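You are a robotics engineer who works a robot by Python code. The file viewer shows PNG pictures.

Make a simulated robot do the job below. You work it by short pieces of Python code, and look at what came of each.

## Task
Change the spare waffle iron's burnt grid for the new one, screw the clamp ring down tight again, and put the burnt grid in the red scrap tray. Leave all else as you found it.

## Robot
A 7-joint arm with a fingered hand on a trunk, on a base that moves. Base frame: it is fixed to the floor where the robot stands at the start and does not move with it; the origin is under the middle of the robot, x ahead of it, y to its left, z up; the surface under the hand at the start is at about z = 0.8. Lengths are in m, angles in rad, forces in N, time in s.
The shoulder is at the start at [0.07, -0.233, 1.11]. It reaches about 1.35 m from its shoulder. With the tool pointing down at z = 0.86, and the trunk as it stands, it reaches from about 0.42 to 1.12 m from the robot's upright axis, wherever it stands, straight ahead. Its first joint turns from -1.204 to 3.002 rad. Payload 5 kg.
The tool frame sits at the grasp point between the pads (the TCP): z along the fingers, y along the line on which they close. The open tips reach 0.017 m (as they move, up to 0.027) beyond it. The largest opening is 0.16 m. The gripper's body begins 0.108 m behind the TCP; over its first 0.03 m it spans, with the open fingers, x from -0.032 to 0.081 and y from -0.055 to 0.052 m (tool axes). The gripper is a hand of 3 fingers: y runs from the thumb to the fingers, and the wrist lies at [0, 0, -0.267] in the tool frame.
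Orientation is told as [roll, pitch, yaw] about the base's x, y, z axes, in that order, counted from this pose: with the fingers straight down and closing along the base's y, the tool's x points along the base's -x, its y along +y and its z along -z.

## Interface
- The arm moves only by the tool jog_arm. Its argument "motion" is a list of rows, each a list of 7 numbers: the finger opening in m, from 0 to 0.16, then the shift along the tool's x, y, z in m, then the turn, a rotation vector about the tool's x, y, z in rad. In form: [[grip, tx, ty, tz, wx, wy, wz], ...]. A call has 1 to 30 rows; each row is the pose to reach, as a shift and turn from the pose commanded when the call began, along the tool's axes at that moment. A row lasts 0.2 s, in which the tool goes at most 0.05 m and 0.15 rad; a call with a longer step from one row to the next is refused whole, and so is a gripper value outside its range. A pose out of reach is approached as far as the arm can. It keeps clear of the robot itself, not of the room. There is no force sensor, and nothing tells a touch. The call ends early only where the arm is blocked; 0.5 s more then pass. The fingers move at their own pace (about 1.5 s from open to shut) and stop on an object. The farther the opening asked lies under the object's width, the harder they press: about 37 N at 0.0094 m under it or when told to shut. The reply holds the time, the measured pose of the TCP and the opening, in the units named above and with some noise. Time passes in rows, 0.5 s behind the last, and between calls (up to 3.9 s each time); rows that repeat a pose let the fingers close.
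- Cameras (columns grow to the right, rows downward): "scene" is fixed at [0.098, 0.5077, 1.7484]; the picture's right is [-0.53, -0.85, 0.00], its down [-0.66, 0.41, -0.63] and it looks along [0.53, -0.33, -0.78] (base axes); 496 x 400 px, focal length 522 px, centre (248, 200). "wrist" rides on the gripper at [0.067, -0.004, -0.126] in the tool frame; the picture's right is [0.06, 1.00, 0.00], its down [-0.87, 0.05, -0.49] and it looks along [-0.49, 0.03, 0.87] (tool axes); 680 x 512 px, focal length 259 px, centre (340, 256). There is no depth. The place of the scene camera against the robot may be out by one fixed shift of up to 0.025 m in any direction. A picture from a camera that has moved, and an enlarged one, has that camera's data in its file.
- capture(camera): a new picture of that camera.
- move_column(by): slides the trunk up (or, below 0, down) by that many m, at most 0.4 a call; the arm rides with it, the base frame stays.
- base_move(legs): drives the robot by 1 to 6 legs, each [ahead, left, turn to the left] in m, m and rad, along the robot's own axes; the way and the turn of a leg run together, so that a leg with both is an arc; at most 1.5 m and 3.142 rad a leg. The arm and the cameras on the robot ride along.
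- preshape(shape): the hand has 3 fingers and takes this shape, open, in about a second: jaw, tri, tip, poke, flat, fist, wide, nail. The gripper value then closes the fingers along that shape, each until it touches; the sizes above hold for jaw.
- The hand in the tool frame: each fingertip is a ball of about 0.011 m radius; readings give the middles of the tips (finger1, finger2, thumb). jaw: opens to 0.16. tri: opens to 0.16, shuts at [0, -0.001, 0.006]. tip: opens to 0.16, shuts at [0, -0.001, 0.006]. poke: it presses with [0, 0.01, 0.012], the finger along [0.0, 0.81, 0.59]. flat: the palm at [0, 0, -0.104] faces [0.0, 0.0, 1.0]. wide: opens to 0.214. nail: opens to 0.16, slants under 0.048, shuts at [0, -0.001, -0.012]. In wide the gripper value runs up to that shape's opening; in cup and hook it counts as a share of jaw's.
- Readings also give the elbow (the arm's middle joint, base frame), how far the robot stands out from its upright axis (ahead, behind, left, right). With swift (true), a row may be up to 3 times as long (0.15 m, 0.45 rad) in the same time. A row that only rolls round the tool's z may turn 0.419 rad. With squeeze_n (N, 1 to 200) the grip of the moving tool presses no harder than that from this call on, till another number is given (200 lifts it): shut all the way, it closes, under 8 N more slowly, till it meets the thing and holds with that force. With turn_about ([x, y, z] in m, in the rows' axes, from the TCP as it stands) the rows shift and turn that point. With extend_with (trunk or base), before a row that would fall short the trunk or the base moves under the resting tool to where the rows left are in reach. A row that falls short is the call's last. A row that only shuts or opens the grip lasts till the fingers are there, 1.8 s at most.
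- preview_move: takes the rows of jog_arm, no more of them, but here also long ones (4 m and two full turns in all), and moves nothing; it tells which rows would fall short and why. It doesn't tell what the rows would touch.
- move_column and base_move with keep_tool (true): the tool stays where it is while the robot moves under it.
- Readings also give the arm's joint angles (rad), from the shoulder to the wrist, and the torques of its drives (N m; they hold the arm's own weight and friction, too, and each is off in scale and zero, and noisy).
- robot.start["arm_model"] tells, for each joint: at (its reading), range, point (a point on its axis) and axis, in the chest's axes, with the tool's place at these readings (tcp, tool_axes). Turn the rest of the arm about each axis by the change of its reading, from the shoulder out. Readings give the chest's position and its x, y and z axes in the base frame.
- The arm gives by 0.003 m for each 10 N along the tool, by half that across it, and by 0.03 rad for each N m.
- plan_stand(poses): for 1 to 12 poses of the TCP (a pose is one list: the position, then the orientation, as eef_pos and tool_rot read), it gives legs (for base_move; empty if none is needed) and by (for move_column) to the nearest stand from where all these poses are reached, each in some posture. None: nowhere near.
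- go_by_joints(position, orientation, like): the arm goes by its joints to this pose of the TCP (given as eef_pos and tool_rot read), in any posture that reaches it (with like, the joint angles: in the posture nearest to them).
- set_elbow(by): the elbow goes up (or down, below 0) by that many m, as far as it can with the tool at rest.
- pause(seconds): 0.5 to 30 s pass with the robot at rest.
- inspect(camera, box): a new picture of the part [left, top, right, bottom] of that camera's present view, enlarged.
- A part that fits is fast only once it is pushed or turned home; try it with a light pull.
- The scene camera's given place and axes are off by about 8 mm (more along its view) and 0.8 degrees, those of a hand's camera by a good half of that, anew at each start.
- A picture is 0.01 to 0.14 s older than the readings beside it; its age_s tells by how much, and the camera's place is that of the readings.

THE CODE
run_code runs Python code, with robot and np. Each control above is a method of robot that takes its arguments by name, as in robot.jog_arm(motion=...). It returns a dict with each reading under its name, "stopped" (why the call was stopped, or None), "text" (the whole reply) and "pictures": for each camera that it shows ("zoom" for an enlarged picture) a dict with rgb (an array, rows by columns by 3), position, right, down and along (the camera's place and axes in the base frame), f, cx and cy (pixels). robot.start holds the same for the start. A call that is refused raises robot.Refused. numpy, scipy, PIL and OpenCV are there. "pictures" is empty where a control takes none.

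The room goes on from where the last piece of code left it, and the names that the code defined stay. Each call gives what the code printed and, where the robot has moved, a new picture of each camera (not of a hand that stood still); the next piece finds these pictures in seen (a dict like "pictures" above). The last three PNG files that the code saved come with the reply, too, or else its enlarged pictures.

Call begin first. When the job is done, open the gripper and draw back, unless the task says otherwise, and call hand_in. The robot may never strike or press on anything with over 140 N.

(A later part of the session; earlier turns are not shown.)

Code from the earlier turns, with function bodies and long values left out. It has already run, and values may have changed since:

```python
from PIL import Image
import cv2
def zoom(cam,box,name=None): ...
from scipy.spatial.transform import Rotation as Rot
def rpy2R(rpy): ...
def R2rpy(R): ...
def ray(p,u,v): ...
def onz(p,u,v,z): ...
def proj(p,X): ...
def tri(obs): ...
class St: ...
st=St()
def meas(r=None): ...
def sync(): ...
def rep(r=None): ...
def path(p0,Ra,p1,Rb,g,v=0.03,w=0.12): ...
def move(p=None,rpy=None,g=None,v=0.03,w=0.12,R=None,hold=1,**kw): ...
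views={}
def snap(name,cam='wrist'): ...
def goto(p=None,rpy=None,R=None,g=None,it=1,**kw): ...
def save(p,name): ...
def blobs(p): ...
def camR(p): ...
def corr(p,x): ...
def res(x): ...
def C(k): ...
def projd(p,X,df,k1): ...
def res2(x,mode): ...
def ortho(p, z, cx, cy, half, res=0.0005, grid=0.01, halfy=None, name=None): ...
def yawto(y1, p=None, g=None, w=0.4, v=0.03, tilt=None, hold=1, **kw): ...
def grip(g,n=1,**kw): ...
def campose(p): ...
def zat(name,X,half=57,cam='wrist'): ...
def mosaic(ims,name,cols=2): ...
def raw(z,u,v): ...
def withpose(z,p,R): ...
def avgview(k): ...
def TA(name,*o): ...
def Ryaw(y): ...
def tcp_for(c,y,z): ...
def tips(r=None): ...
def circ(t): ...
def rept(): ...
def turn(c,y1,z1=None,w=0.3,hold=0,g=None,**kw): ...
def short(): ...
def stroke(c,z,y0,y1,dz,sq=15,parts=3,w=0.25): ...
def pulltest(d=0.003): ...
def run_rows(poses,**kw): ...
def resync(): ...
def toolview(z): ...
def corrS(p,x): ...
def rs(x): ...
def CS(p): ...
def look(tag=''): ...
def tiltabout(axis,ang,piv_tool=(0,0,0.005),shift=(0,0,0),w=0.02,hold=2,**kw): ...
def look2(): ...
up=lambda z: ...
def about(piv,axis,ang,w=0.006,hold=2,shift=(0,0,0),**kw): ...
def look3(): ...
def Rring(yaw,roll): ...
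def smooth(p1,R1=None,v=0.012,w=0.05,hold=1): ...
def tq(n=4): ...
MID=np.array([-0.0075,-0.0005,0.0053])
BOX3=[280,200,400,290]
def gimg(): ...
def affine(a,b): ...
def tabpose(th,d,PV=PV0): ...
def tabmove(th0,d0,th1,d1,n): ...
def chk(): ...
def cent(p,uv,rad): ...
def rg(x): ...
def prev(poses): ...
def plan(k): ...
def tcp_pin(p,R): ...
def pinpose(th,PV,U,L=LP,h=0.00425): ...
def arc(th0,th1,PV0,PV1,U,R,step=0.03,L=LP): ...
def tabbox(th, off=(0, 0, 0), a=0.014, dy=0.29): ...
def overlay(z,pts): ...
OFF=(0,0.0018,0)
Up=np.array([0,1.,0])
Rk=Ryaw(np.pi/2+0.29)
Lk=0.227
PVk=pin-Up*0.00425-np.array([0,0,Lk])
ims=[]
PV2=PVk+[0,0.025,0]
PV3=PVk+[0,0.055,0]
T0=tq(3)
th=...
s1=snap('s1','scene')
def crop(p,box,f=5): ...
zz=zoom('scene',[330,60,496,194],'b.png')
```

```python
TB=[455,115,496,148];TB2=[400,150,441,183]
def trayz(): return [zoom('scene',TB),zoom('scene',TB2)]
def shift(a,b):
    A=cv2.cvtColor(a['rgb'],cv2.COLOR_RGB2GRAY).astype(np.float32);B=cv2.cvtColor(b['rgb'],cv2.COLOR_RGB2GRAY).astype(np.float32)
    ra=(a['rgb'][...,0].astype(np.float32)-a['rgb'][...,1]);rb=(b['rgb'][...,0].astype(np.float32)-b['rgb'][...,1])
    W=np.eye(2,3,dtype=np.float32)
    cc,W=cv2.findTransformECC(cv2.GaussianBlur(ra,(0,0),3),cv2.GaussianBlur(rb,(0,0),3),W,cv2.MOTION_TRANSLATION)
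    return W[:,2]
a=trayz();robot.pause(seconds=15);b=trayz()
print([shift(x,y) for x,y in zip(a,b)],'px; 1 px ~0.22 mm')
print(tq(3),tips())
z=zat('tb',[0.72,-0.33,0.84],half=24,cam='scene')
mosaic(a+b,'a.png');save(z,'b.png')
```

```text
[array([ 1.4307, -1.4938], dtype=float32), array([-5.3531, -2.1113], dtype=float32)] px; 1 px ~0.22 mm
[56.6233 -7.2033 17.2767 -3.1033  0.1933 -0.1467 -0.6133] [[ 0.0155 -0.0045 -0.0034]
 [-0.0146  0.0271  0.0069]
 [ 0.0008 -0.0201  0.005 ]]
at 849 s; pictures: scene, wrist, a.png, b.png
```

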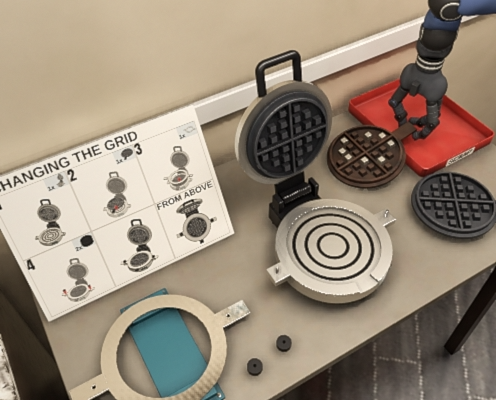

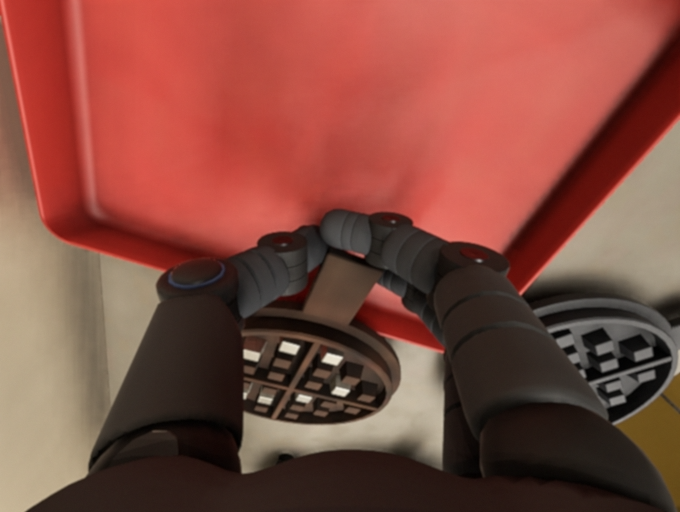

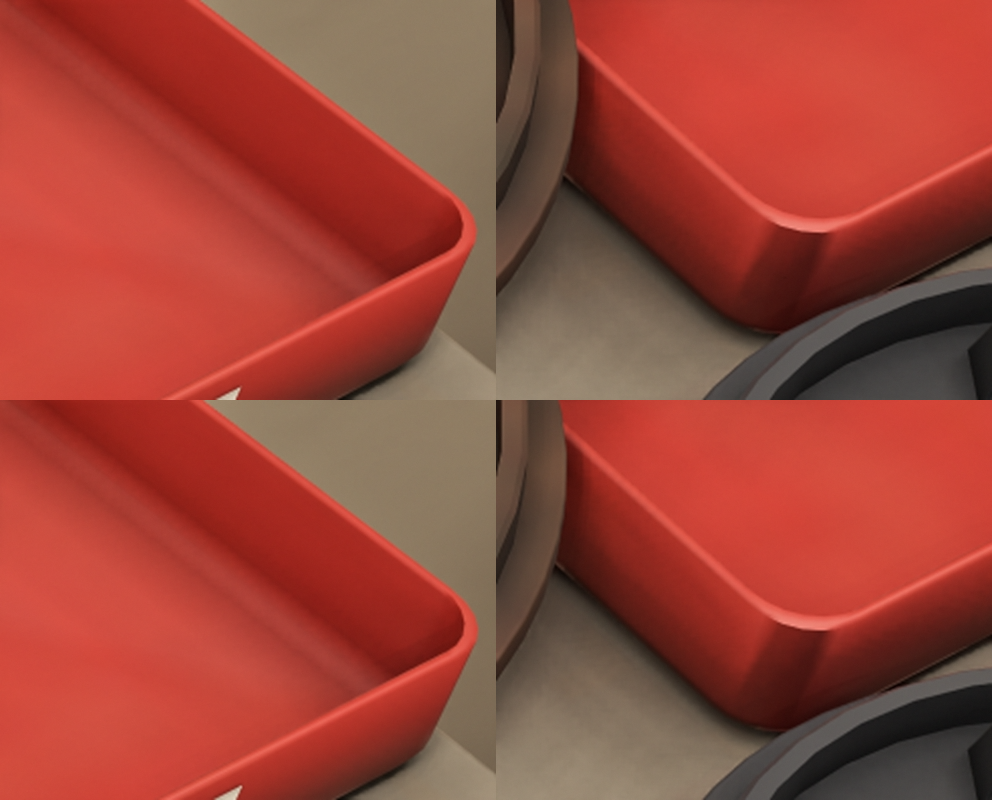

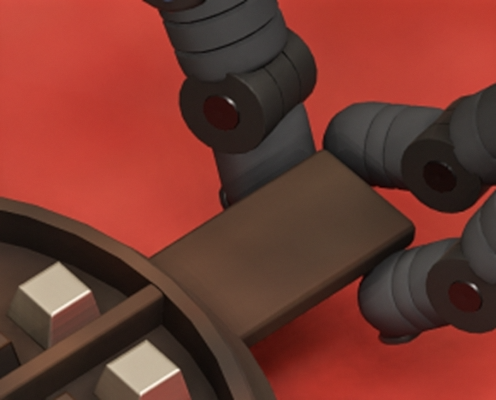

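```python
z=zoom('wrist',BOX3)
mosaic([overlay(z,tabbox(0.2,OFF)),overlay(z,tabbox(0.2,(-0.005,0.003,-0.003)))],'a.png')
AM=robot.start['arm_model'];print(AM)
```

```text
{'at': [2.19109, 0.18832, -1.73381, 1.97536, -1.27985, 0.53826, 1.81636], 'range': [[-1.15192, 2.96706], [-0.40143, 2.56563], [-2.56563, 2.56563], [0.03491, 2.51327], [-1.46608, 1.46608], [-2.00713, 2.00713], [-3.00197, 3.00197]], 'point': [[0.0654, -0.1433, 0.0011], [0.0654, -0.2313, 0.0012], [0.1996, -0.2627, 0.098], [0.5221, -0.2994, 0.323], [0.5157, 0.1176, 0.2367], [0.5632, 0.1291, 0.1562], [0.5636, 0.129, 0.1012]], 'axis': [[0.0, -1.0, 0.0017], [0.5847, -0.0014, -0.8112], [0.7969, -0.1863, 0.5747], [-0.5523, 0.1608, 0.818], [0.8289, 0.2103, 0.5183], [-0.2434, 0.9699, -0.0043], [0.0074, -0.0026, -1.0]], 'slides': [False, False, False, False, False, False, False], 'tcp': [0.5652, 0.1285, -0.1106], 'tool_axes': [[-1.0, -0.0004, -0.0074], [-0.0003, 1.0, -0.0026], [0.0074, -0.0026, -1.0]]}
at 849 s; pictures: a.png
```

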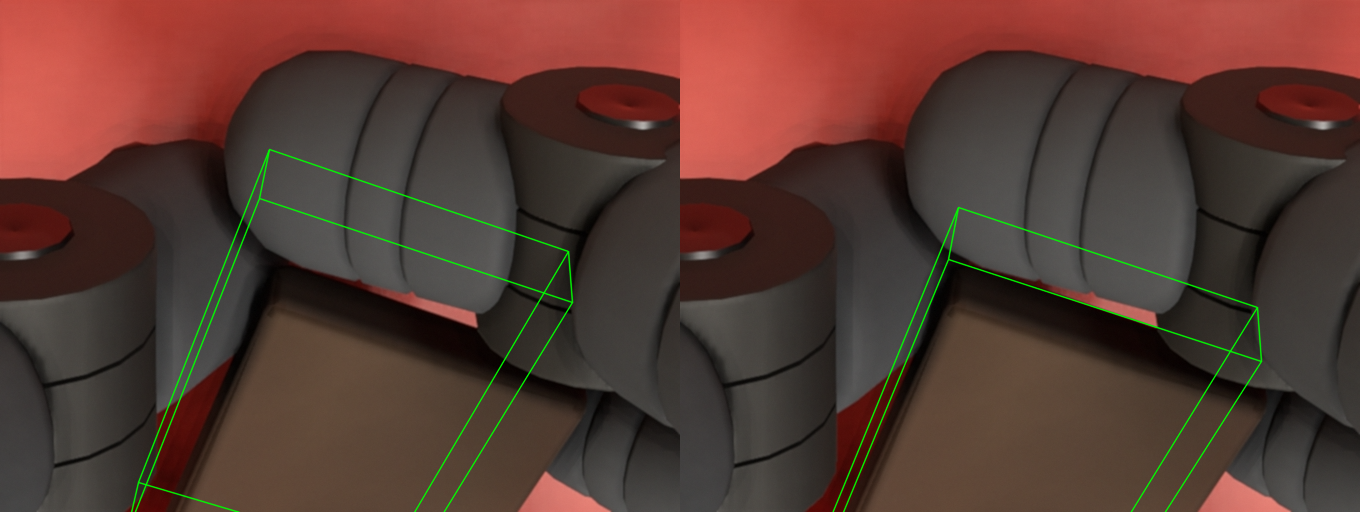

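```python
def jac(q,r=None):
    r=r or st.last
    Rc=np.array(r['chest axes']).T;pc=np.array(r['chest position'])
    T=np.eye(4);P=[];A=[]
    for i in range(7):
        a=T[:3,:3]@np.array(AM['axis'][i]);p=T[:3,:3]@np.array(AM['point'][i])+T[:3,3]
        P.append(p);A.append(a)
        Q=Rot.from_rotvec(a*(q[i]-AM['at'][i])).as_matrix();M=np.eye(4);M[:3,:3]=Q;M[:3,3]=p-Q@p;T=M@T
    tcp=T[:3,:3]@np.array(AM['tcp'])+T[:3,3]
    J=np.array([np.r_[Rc@np.cross(a,tcp-p),Rc@a] for a,p in zip(A,P)])
    return J,Rc@tcp+pc
SIG=np.array([0.3,0.25,0.2,0.2,0.04,0.04,0.03])
def force(dT,q=None):
    # external force on the hand (base frame) from a torque change
    J,_=jac(q if q is not None else st.last['joint angles'])
    F,*_r=np.linalg.lstsq(-J[:,:3]/SIG[:,None],np.array(dT)/SIG,rcond=None)
    return F
st.last=robot.pause(seconds=0.5)
print(jac(st.last['joint angles']))
Tn=tq(6);print(Tn)
log={0.28:[56.62,-9.49,18.40,-2.77,0.673,0.147,-0.637],0.25:[56.26,-7.62,17.42,-3.98,0.097,-0.397,-0.64],0.23:[56.11,-7.11,16.77,-3.61,-0.127,-0.383,-0.757],0.215:[56.16,-6.21,16.10,-4.42,-0.293,-0.897,-0.713],0.2:[54.87,-6.92,16.26,-2.91,0.077,-0.533,-0.72],0.19:[54.35,-7.17,15.82,-3.19,0.123,-0.563,-0.717],0.18:[54.78,-6.52,15.75,-3.57,-0.017,-0.62,-0.6],0.17:[55.18,-6.51,16.5,-3.62,0.02,-0.563,-0.607],0.16:[55.98,-6.89,16.58,-3.33,0.16,-0.437,-0.647]}
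for k,v in log.items(): print(k,force(np.array(v)-Tn))
```

```text
(array([[ 0.4084, -0.0025,  0.7678, -0.0009, -1.    , -0.0028],
       [-0.1055, -0.6119, -0.0343,  0.2966,  0.0024, -0.955 ],
       [ 0.2852,  0.4754,  0.4085,  0.7366, -0.6371,  0.2272],
       [-0.4331,  0.3515, -0.1218,  0.1153,  0.4492,  0.886 ],
       [ 0.2329,  0.2671, -0.0005,  0.734 , -0.6395,  0.2286],
       [-0.2011,  0.1753, -0.002 ,  0.6571,  0.7538, -0.0014],
       [ 0.    ,  0.0001, -0.    ,  0.0048, -0.0061, -1.    ]]), array([ 0.7187, -0.3472,  0.8527]))
[57.0867 -7.5217 17.9    -3.2583  0.3283 -0.135  -0.6267]
0.28 [ 0.1424 -1.5533  0.4053]
0.25 [-0.3544  1.0415  0.7347]
0.23 [0.1483 1.4916 1.0556]
0.215 [-0.965   3.0847  1.6454]
0.2 [-0.5244  1.3351  3.2009]
0.19 [-0.7553  1.355   4.0716]
0.18 [-0.6948  1.8805  3.5007]
0.17 [-0.6058  1.6435  2.516 ]
0.16 [-0.4945  1.0777  2.0209]
at 853 s; pictures: scene, wrist
```

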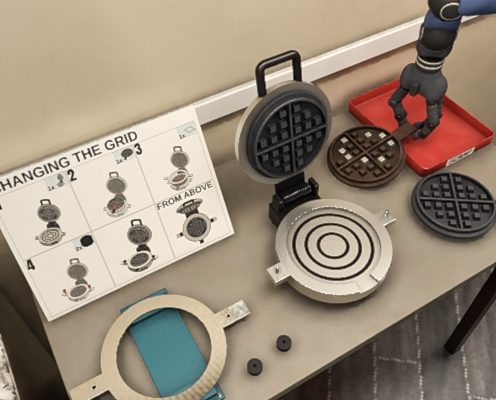

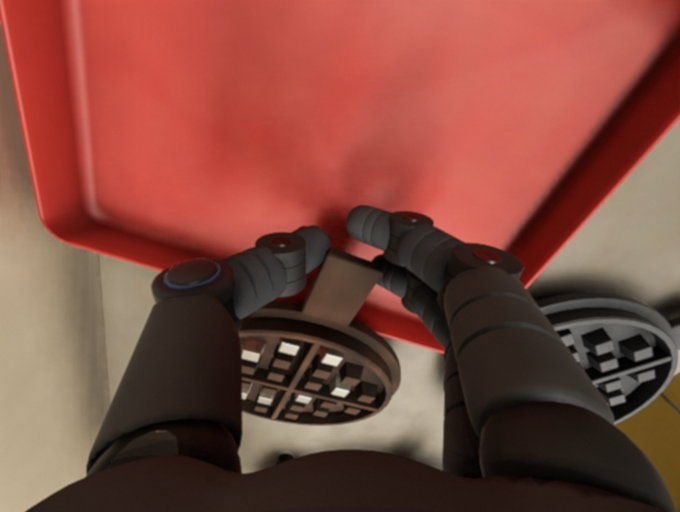

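```python
print(tips(),st.last['opening'])
a=trayz();g0=zat('kk',[0.72,-0.22,0.84],half=60,cam='scene')
grip(0.026,2);print(tq(2));grip(0.05,2);print(tq(4))
b=trayz();print([shift(x,y) for x,y in zip(a,b)])
robot.pause(seconds=20);c=trayz();print([shift(x,y) for x,y in zip(b,c)])
g1=zat('kk',[0.72,-0.22,0.84],half=60,cam='scene')
mosaic([g0,g1],'a.png');Image.fromarray(overlay(zoom('wrist',BOX3),tabbox(0.18,(-0.008,0.003,-0.005)))).save('b.png')
```

```text
[[ 0.0151  0.0093  0.0055]
 [-0.0147  0.0263  0.0064]
 [ 0.0001 -0.0194  0.0037]] 0.0183
[54.705 -7.5   16.195 -3.17   0.305 -0.235 -0.595]
[54.325 -7.325 16.32  -3.25   0.2   -0.215 -0.625]
[array([-1.1288, -0.7494], dtype=float32), array([-6.3876, -0.8263], dtype=float32)]
[array([-0.0007, -0.    ], dtype=float32), array([ 0.005 , -0.0072], dtype=float32)]
at 878 s; pictures: scene, wrist, a.png, b.png
```

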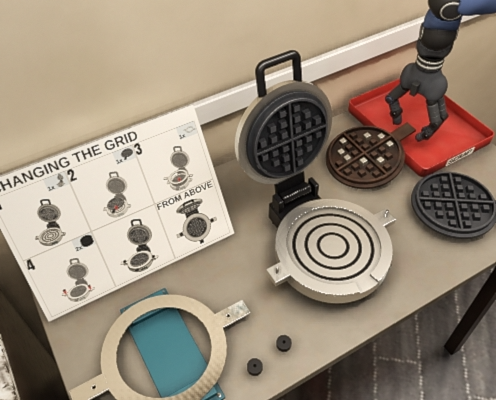

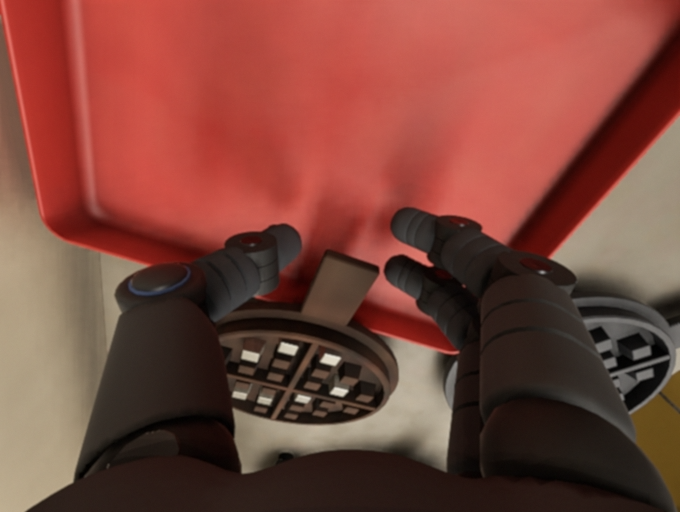

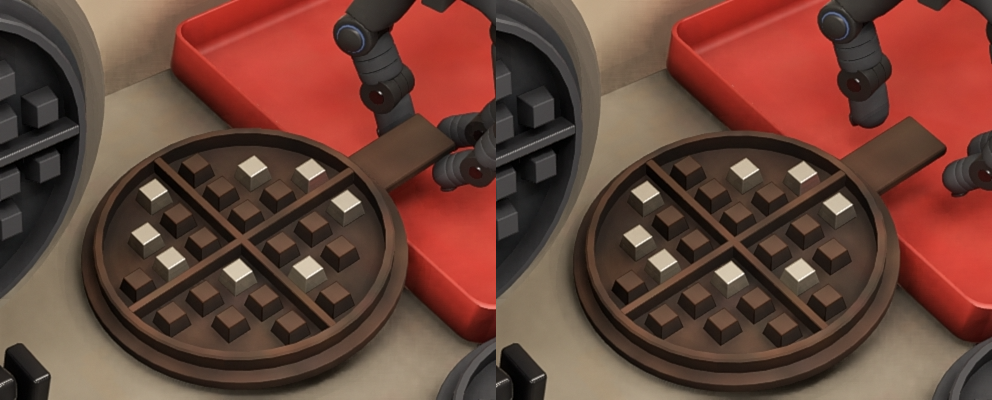

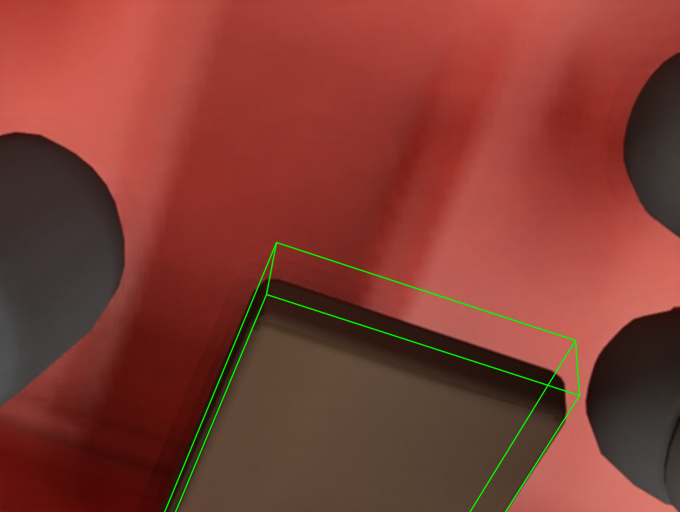

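```python
PARK=(st.p.copy(),st.R.copy());zat('park',[0.72,-0.33,0.845])
move(st.p+[0,0,0.10],v=0.02)
an=np.radians(53);Un=np.array([np.cos(an),np.sin(an),0]);Rn=Ryaw(an+0.29)
pinN=np.array([0.403,-0.393,0.820])+0.014*Un
print(prev([(tcp_pin(pinN+[0,0,0.1],Rn),Rn),(tcp_pin(pinN+[0,0,0.03],Rn),Rn),(tcp_pin(pinN,Rn),Rn)]))
r=robot.move_column(by=-0.15,keep_tool=True);st.last=r;print(r['stopped'],r['eef_pos'],st.p,r['joint angles'])
print(prev([(tcp_pin(pinN+[0,0,0.1],Rn),Rn),(tcp_pin(pinN+[0,0,0.03],Rn),Rn),(tcp_pin(pinN,Rn),Rn)]))
```

```text
every row is in reach
fingertips at the last pose, as now bent (base frame): [[0.37, -0.391, 0.822], [0.38, -0.362, 0.822], [0.443, -0.402, 0.823]]
None [0.7185, -0.3473, 0.9485] [ 0.72   -0.3477  0.9454] [2.168, 0.672, -2.154, 1.546, -1.403, 0.452, -1.084]
every row is in reach
fingertips at the last pose, as now bent (base frame): [[0.369, -0.391, 0.822], [0.378, -0.362, 0.822], [0.441, -0.402, 0.823]]
at 883 s; pictures: scene, wrist, 1277_zoom.png
```

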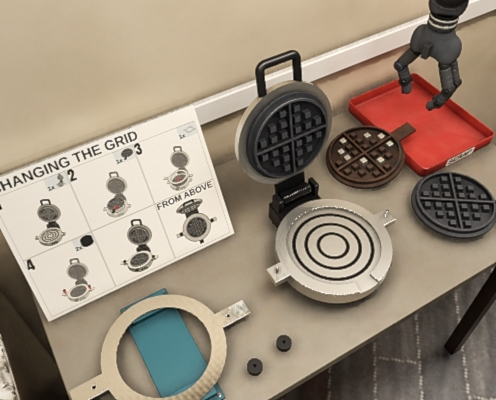

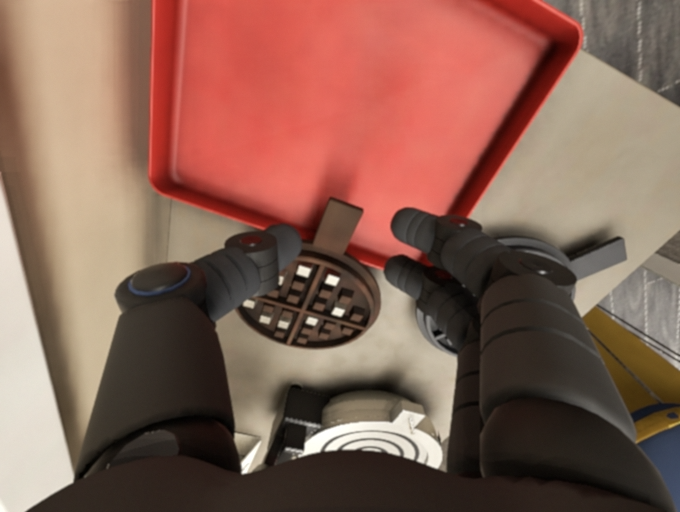

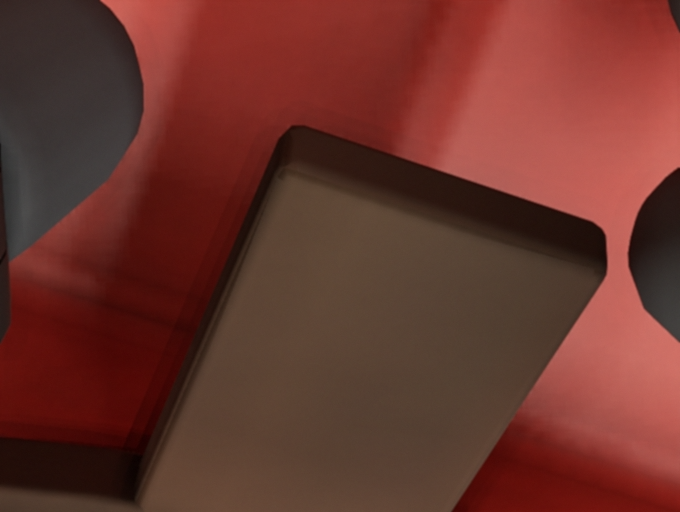

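```python
move(tcp_pin(pinN+[0,0,0.11],Rn),R=Rn,g=0.06,v=0.035);st.yaw=an+0.29
zat('n1',pinN+Un*0.02,half=57)
move(tcp_pin(pinN+[0,0,0.03],Rn),R=Rn,v=0.02,hold=2);short();print(st.last['joint angles'])
zat('n2',pinN+Un*0.0,half=57)
def wbox(pin,U,th=0,a=0.014,b=0.039):
    V=np.cross([0,0,1],U);A=U*np.cos(th)-np.array([0,0,np.sin(th)]);N=U*np.sin(th)+np.array([0,0,np.cos(th)])
    return np.array([pin+A*s_+V*l+N*h for s_ in (-a,b) for l in (-0.0165,0.0165) for h in (-0.00425,0.00425)])
def wover(k,pts):
    im=views[k]['rgb'].copy();uv=proj(avgview(k),pts)
    for i in range(8):
        for j in range(i):
            if bin(i^j).count('1')==1: cv2.line(im,tuple(np.round(uv[i]).astype(int)),tuple(np.round(uv[j]).astype(int)),(0,255,0),1,cv2.LINE_AA)
    return im
mosaic([wover('n1',wbox(pinN,Un)),wover('n2',wbox(pinN,Un))],'a.png')
```

```text
yaw 1.22 meas 1.213 dp [-1.3444  0.4753  2.3   ] open 0.06 tq [29.1, -23.98, 14.68, -3.27, 0.26, -0.18, -0.62] circ [0.5723 0.7895] tipz [5.8 6.7 5. ] None
[2.433, 1.089, -2.358, 2.347, -1.33, 0.262, -0.077]
at 886 s; pictures: scene, wrist, a.png
```

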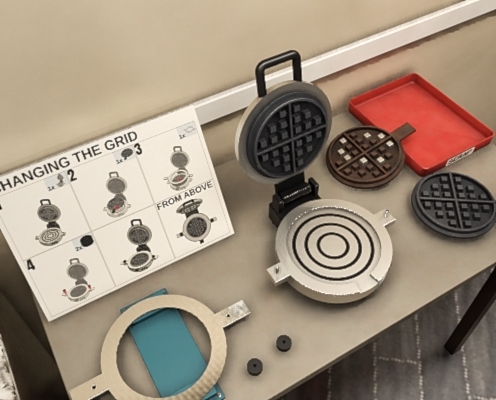

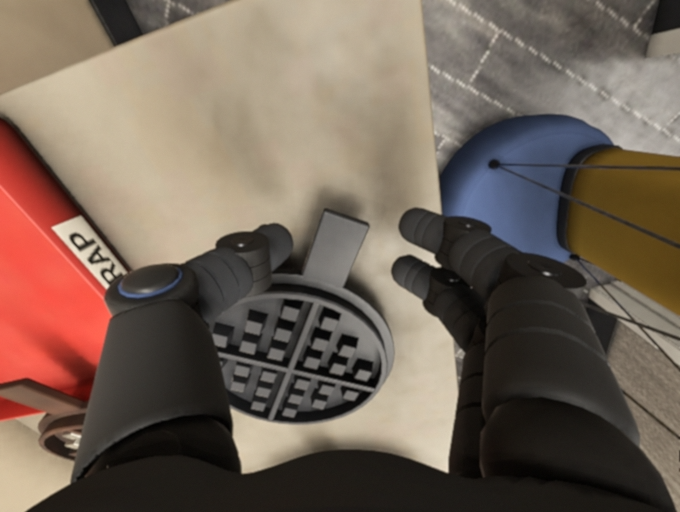

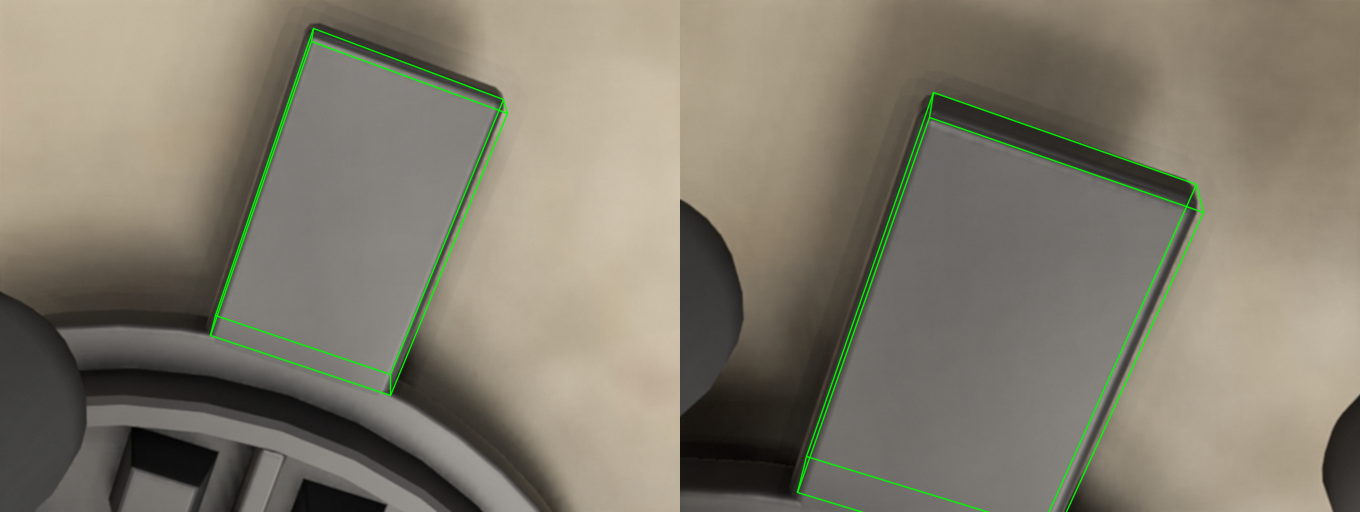

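```python
move(tcp_pin(pinN+[0,0,0.008],Rn),g=0.045,v=0.01,hold=2);Ta=tq(3)
move(tcp_pin(pinN+[0,0,-0.001],Rn),v=0.003,hold=2);short();Tb=tq(3);print(force(Tb-Ta))
z=zoom('wrist',BOX3)
mosaic([overlay(z,tabbox(0,(0,0,0))),overlay(z,tabbox(0,OFF))],'a.png')
print(np.mean([robot.pause(seconds=0.5)['eef_pos'] for i in range(4)],0)-st.p)
```

```text
yaw 1.22 meas 1.213 dp [-2.3444  0.6753  3.8   ] open 0.0438 tq [30.09, -23.17, 14.29, -2.73, 0.2, -0.29, -0.75] circ [-0.1893  1.1269] tipz [5.2 7.  5.4] None
[ 0.0573  0.0313 -0.1616]
[-0.0022  0.0007  0.0038]
at 894 s; pictures: scene, wrist, a.png
```

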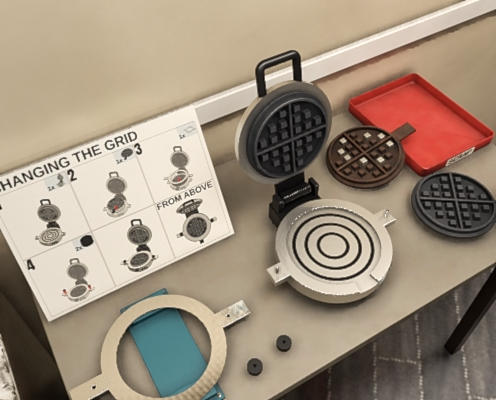

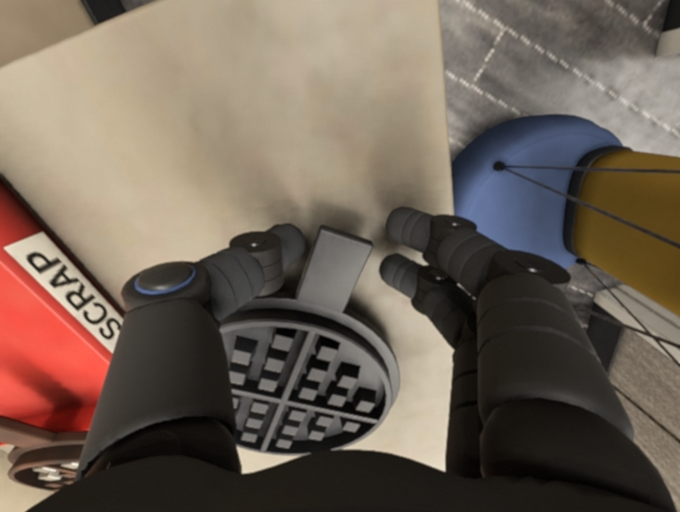

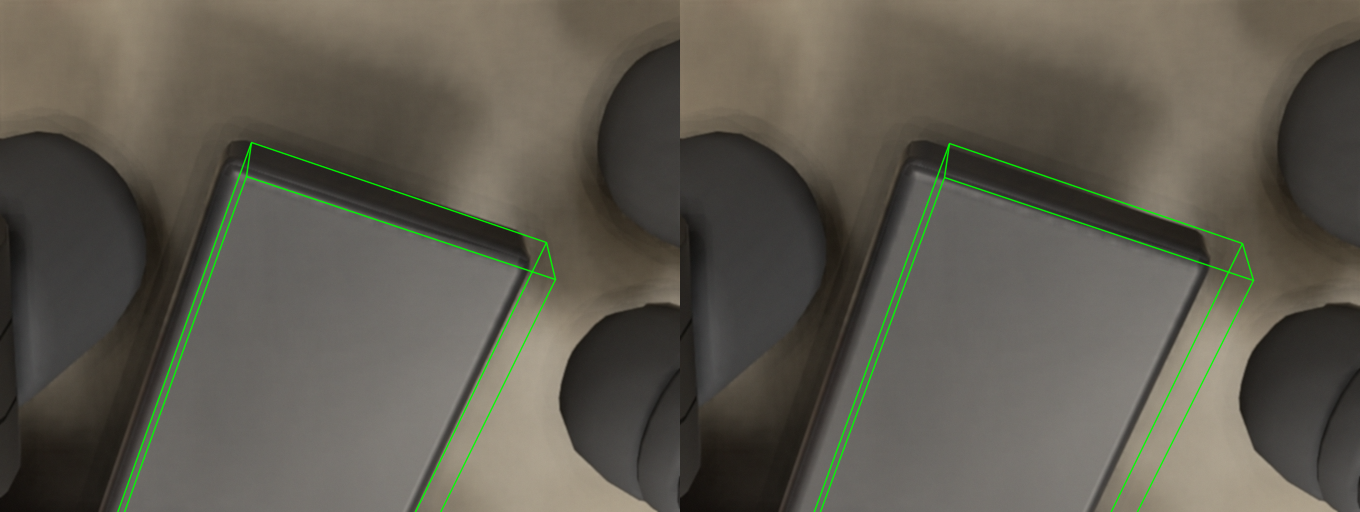

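```python
def rs(n=4):
    P=[]
    for i in range(n): st.last=robot.pause(seconds=0.5);P.append(st.last['eef_pos'])
    d=np.mean(P,0)-st.p;st.p=st.p+d;return d
print(rs())
tgt=tcp_pin(pinN,Rn)+Rn@np.array([0,-0.001,0])
move(tgt,v=0.002,hold=2);T1=tq(3);print(force(T1-Tb));short()
z0=zoom('wrist',BOX3)
grip(0.0,2,squeeze_n=10);short();z1=zoom('wrist',BOX3);print(tips())
grip(0.017,3,squeeze_n=200);short();z2=zoom('wrist',BOX3);print(tips())
T2=tq(3);print(force(T2-T1))
mosaic([overlay(z0,tabbox(0,(0,0.001,0))),overlay(z1,tabbox(0,OFF)),overlay(z2,tabbox(0,OFF))],'a.png')
```

```text
[-0.0022  0.0007  0.0038]
[-0.0434 -0.0572  0.2635]
yaw 1.22 meas 1.213 dp [ 0.6183 -1.0764  0.3   ] open 0.0438 tq [29.73, -23.31, 14.19, -2.62, 0.26, -0.21, -0.65] circ [-0.1893  1.1269] tipz [5.2 7.  5.4] None
yaw 1.22 meas 1.213 dp [ 0.6183 -1.0764  0.1   ] open 0.0247 tq [30.2, -23.93, 14.78, -2.48, 0.2, -0.17, -0.6] circ [-7.7563 -0.3126] tipz [6.1 6.6 5. ] None
[[ 0.0149  0.0152  0.0061]
 [-0.0149  0.0262  0.0066]
 [ 0.0005 -0.0265  0.005 ]]
yaw 1.22 meas 1.217 dp [ 1.1183 -0.9764  0.1   ] open 0.0196 tq [30.21, -24.35, 14.75, -1.95, 0.72, -0.42, -0.59] circ [-9.9766  0.9755] tipz [4.5 7.  4.1] None
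[[ 0.0151  0.0052  0.0045]
 [-0.0145  0.026   0.007 ]
 [-0.0002 -0.0225  0.0041]]
[-1.182  -0.5703 -0.5574]
at 903 s; pictures: scene, wrist, a.png
```

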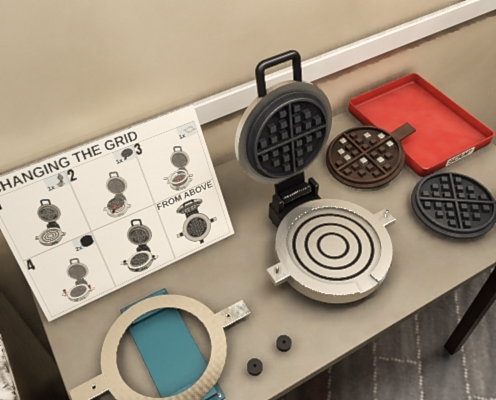

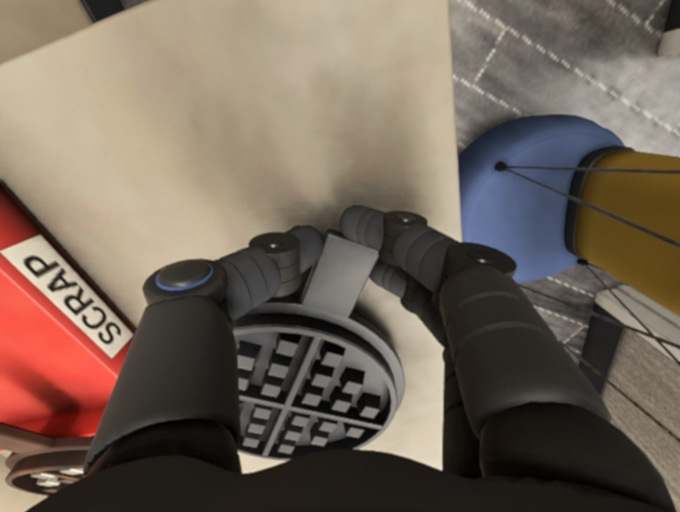

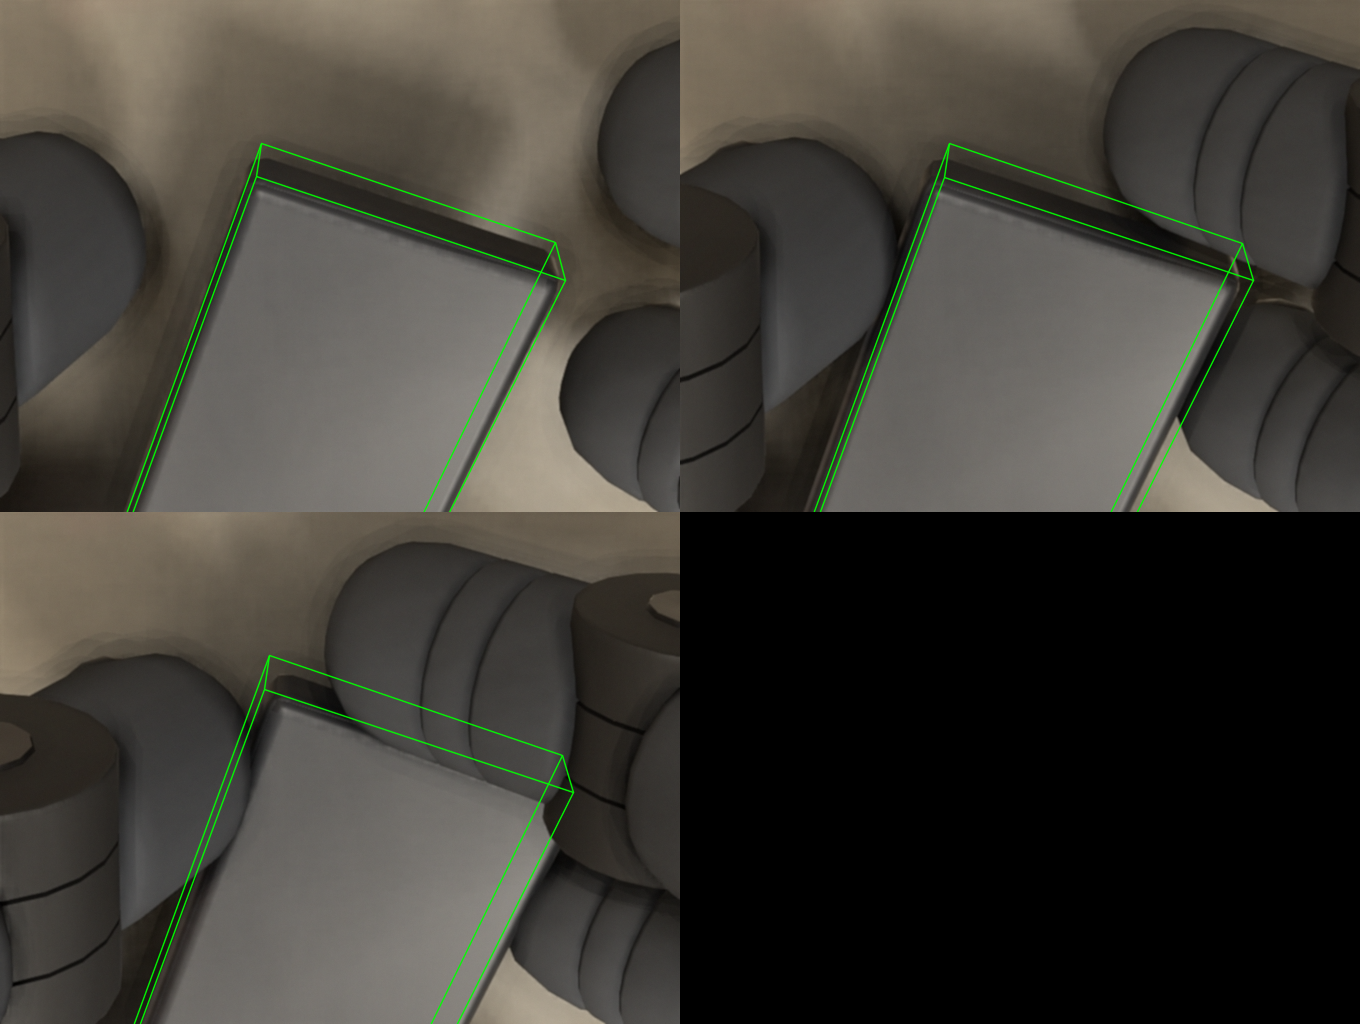

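```python
print(list(views.keys())[-40:])
import os,glob
fs=sorted(glob.glob('*.png'),key=os.path.getmtime);print(len(fs),fs[-12:],os.getcwd())
```

```text
['e2', 'es', 'fa', 'ne', 'e3', 'e4', 'p0s', 'p0', 'p1', 'p2', 'lg0', 'lg1', 's', 'lg2', 'nail_side', 'jaw_side', 'l0', 'l1', 'l2', 'l3', 'rest_grip', 'top1', 'v14', 'v15', 'v16', 'w', 't2', 'tb0', 'tb1', 'tb2', 'n0', 'n1', 'gw', 's0', 'w0', 'k1', 'kk', 'tb', 'park', 'n2']
3 ['c.png', 'b.png', 'a.png'] /workdir/runs/start0
at 903 s; pictures: none, as the robot has not moved
```

```python
ims=[]
for k in ('tb0','tb1','tb2'):
    v=views[k];print(k,v['eef'][0],v['cmd'][0],v['f'])
    ims.append(overlay(v,tabbox(0,(0,0,0))))
ims.append(overlay(z0,tabbox(0,(0,0,0))))
mosaic(ims,'a.png')
```

```text
tb0 [0.3844 0.0497 0.873 ] [0.3846 0.0495 0.8721] 1101.1
tb1 [0.3844 0.0496 0.873 ] [0.3846 0.0495 0.8721] 1096.3
tb2 [0.384  0.049  0.8763] [0.3846 0.0495 0.8766] 1101.1
at 903 s; pictures: a.png
```

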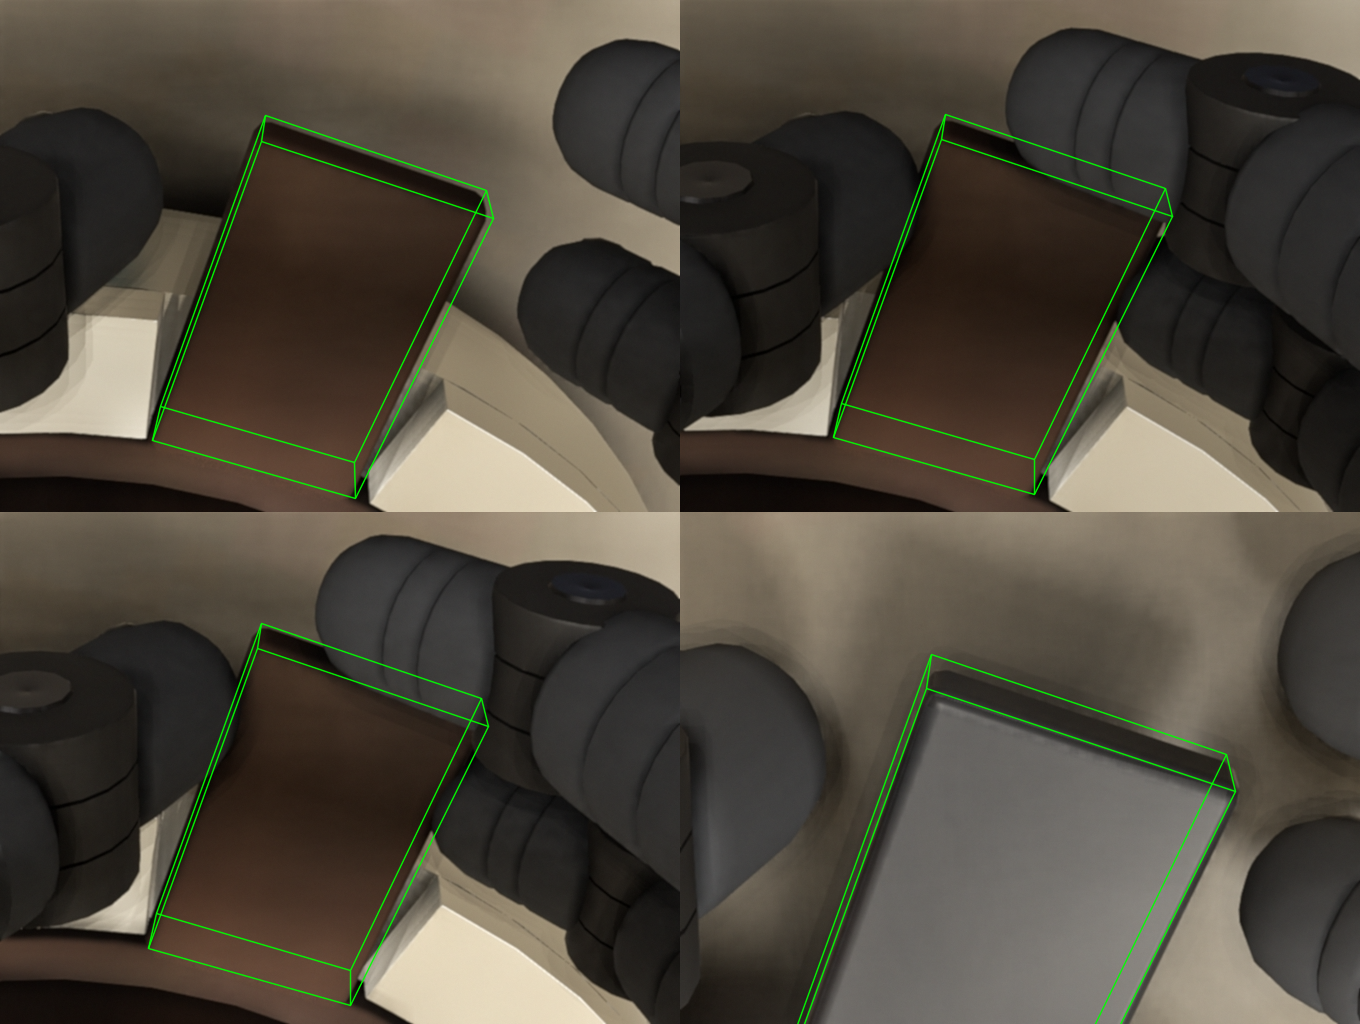

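```python
grip(0.04,1)
move(st.p+Un*0.001+[0,0,0.0007],v=0.002,hold=2);z0=zoom('wrist',BOX3);T1=tq(3)
grip(0.0,2,squeeze_n=10)
grip(0.017,3,squeeze_n=200);short();z1=zoom('wrist',BOX3);print(tips())
pin0=st.p+st.R@MID
# pivot about an assumed stand edge, 0.06 behind the centre
PVs=pin0+Un*0.19-np.array([0,0,0.00425])
arc(0,0.05,PVs,PVs,Un,Rn,step=0.012,L=0.19);short();z2=zoom('wrist',BOX3);print(force(tq(3)-T1))
s0=zat('kk',[0.49,-0.28,0.82],half=60,cam='scene')
arc(0.05,0.2,PVs,PVs,Un,Rn,step=0.02,L=0.19);short();z3=zoom('wrist',BOX3);print(force(tq(3)-T1))
s1=zat('kk',[0.49,-0.28,0.82],half=60,cam='scene')
mosaic([overlay(z0,tabbox(0,(0,0.001,0))),overlay(z1,tabbox(0,OFF)),overlay(z2,tabbox(0.05,OFF)),overlay(z3,tabbox(0.2,OFF))],'a.png');mosaic([s0,s1],'b.png')
```

```text
yaw 1.22 meas 1.214 dp [ 0.6164 -0.775  -2.1   ] open 0.0213 tq [30.71, -23.88, 15.93, -2.64, 0.95, -0.08, -0.58] circ [-10.4948   1.9257] tipz [4.4 6.7 4.3] None
[[ 0.0153  0.0059  0.0044]
 [-0.0146  0.0277  0.0067]
 [-0.0003 -0.0221  0.0043]]
yaw 1.22 meas 1.214 dp [ 0.2457 -1.4343 -1.1907] open 0.018 tq [31.05, -23.85, 15.5, -2.26, 0.04, -0.26, -0.62] circ [-10.9439   1.8667] tipz [5.6 6.8 4.3] None
[-0.2599  0.0197 -3.2323]
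yaw 1.22 meas 1.214 dp [ 0.029  -1.0741 -0.6625] open 0.0186 tq [31.12, -24.85, 15.27, -4.25, 0.38, -0.13, -0.66] circ [-9.7362  1.8109] tipz [6.5 6.4 4.7] None
[-0.3539  0.0985 -3.5608]
at 916 s; pictures: scene, wrist, a.png, b.png
```

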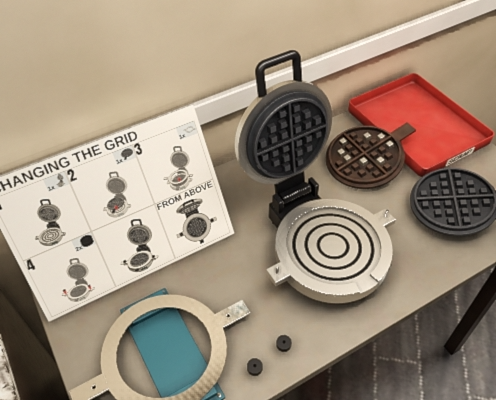

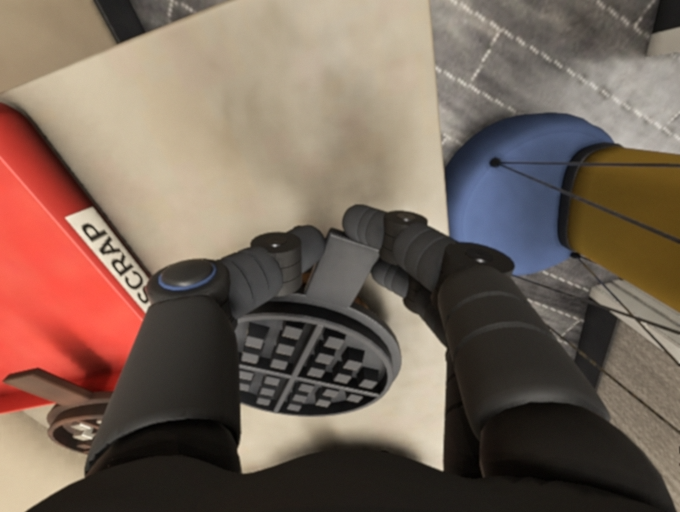

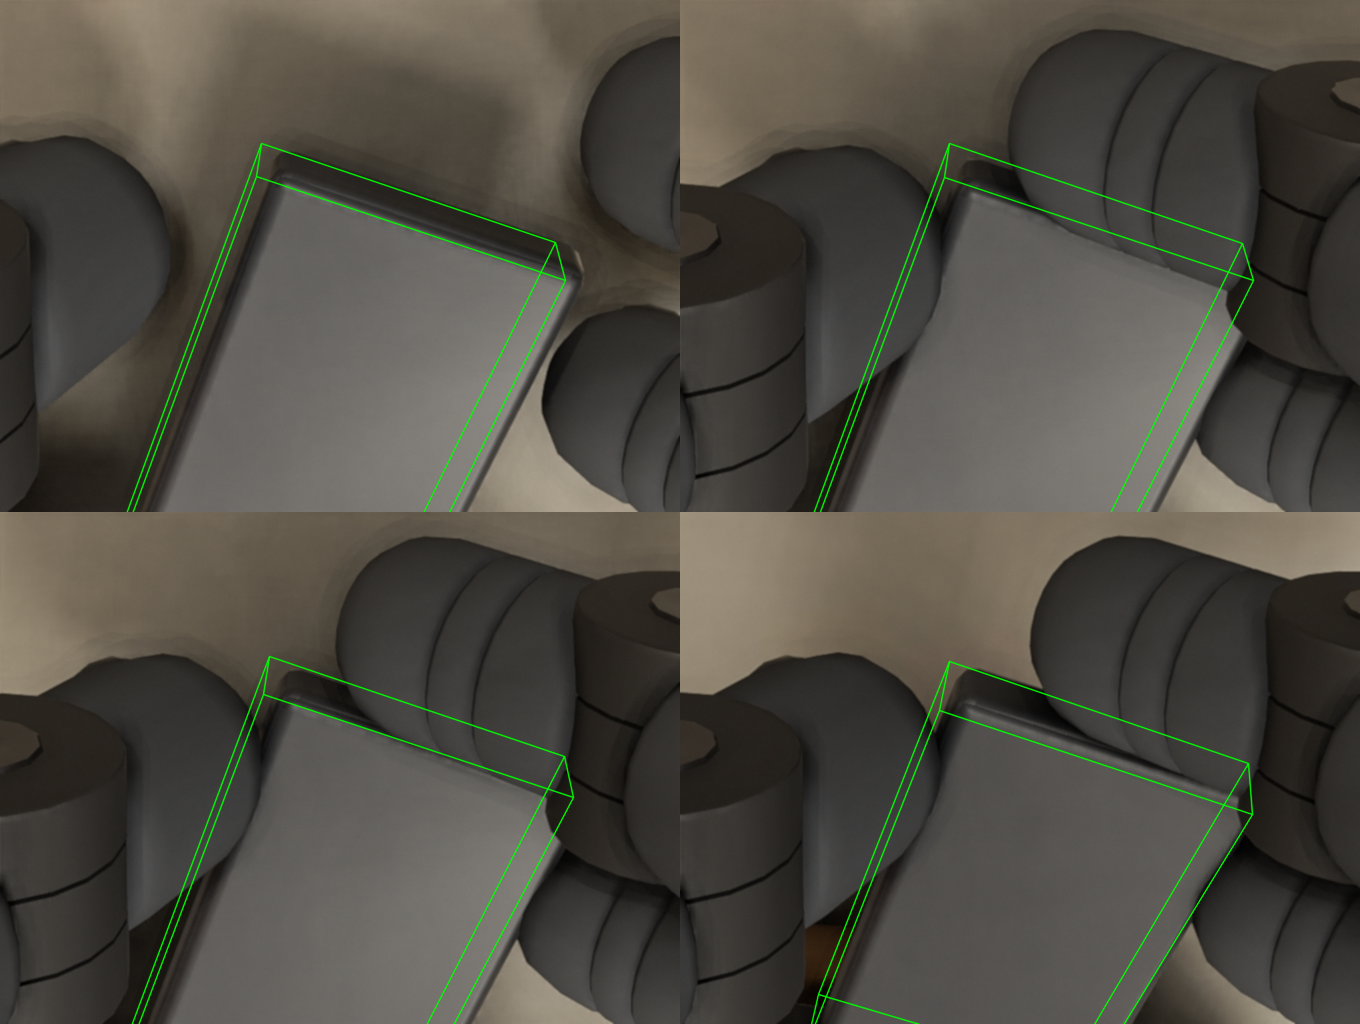

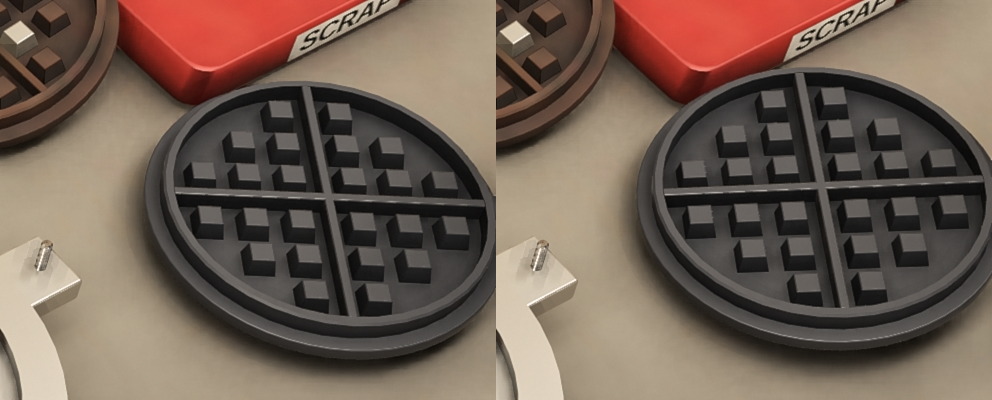

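```python
def repiv(th,U,L):
    pin=st.p+st.R@MID
    return pin+U*(L*np.cos(th)-0.00425*np.sin(th))-np.array([0,0,L*np.sin(th)+0.00425*np.cos(th)])
Ls=0.215
pin=st.p+st.R@MID
th=np.arcsin((pin[2]-pin0[2])/Ls);PVs=repiv(th,Un,Ls);print(th,PVs)
arc(th,0.35,PVs,PVs,Un,Rn,step=0.02,L=Ls);short();z2=zoom('wrist',BOX3);T=tq(3);print(T)
s0=zat('kk',[0.49,-0.28,0.82],half=60,cam='scene')
arc(0.35,0.55,PVs,PVs,Un,Rn,step=0.02,L=Ls);short();z3=zoom('wrist',BOX3);T=tq(3);print(T)
s1=zat('kk',[0.49,-0.28,0.82],half=60,cam='scene')
mosaic([overlay(z2,tabbox(0.35,(0,0.003,0))),overlay(z3,tabbox(0.55,(0,0.003,0)))],'a.png');mosaic([s0,s1],'b.png')
print(st.last['joint angles'])
```

```text
0.17608271451901045 [ 0.5427 -0.2092  0.8165]
yaw 1.22 meas 1.215 dp [-1.0438 -1.1985 -1.8311] open 0.0172 tq [29.28, -24.57, 13.92, -4.77, 0.31, -0.15, -0.63] circ [-0.7805  2.2325] tipz [6.4 6.2 4.8] None
[ 29.82   -24.2833  14.5     -4.3467   0.2233  -0.1833  -0.6233]
yaw 1.22 meas 1.215 dp [-0.641  -1.1211  0.0833] open 0.0171 tq [29.83, -23.89, 14.08, -6.16, 0.29, -0.24, -0.59] circ [-0.4586  2.3624] tipz [6.5 6.2 4.8] None
[ 30.6033 -23.6     14.4767  -5.3833   0.2133  -0.17    -0.6067]
[2.503, 1.005, -2.271, 2.288, -1.375, 0.421, -0.061]
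at 924 s; pictures: scene, wrist, a.png, b.png
```

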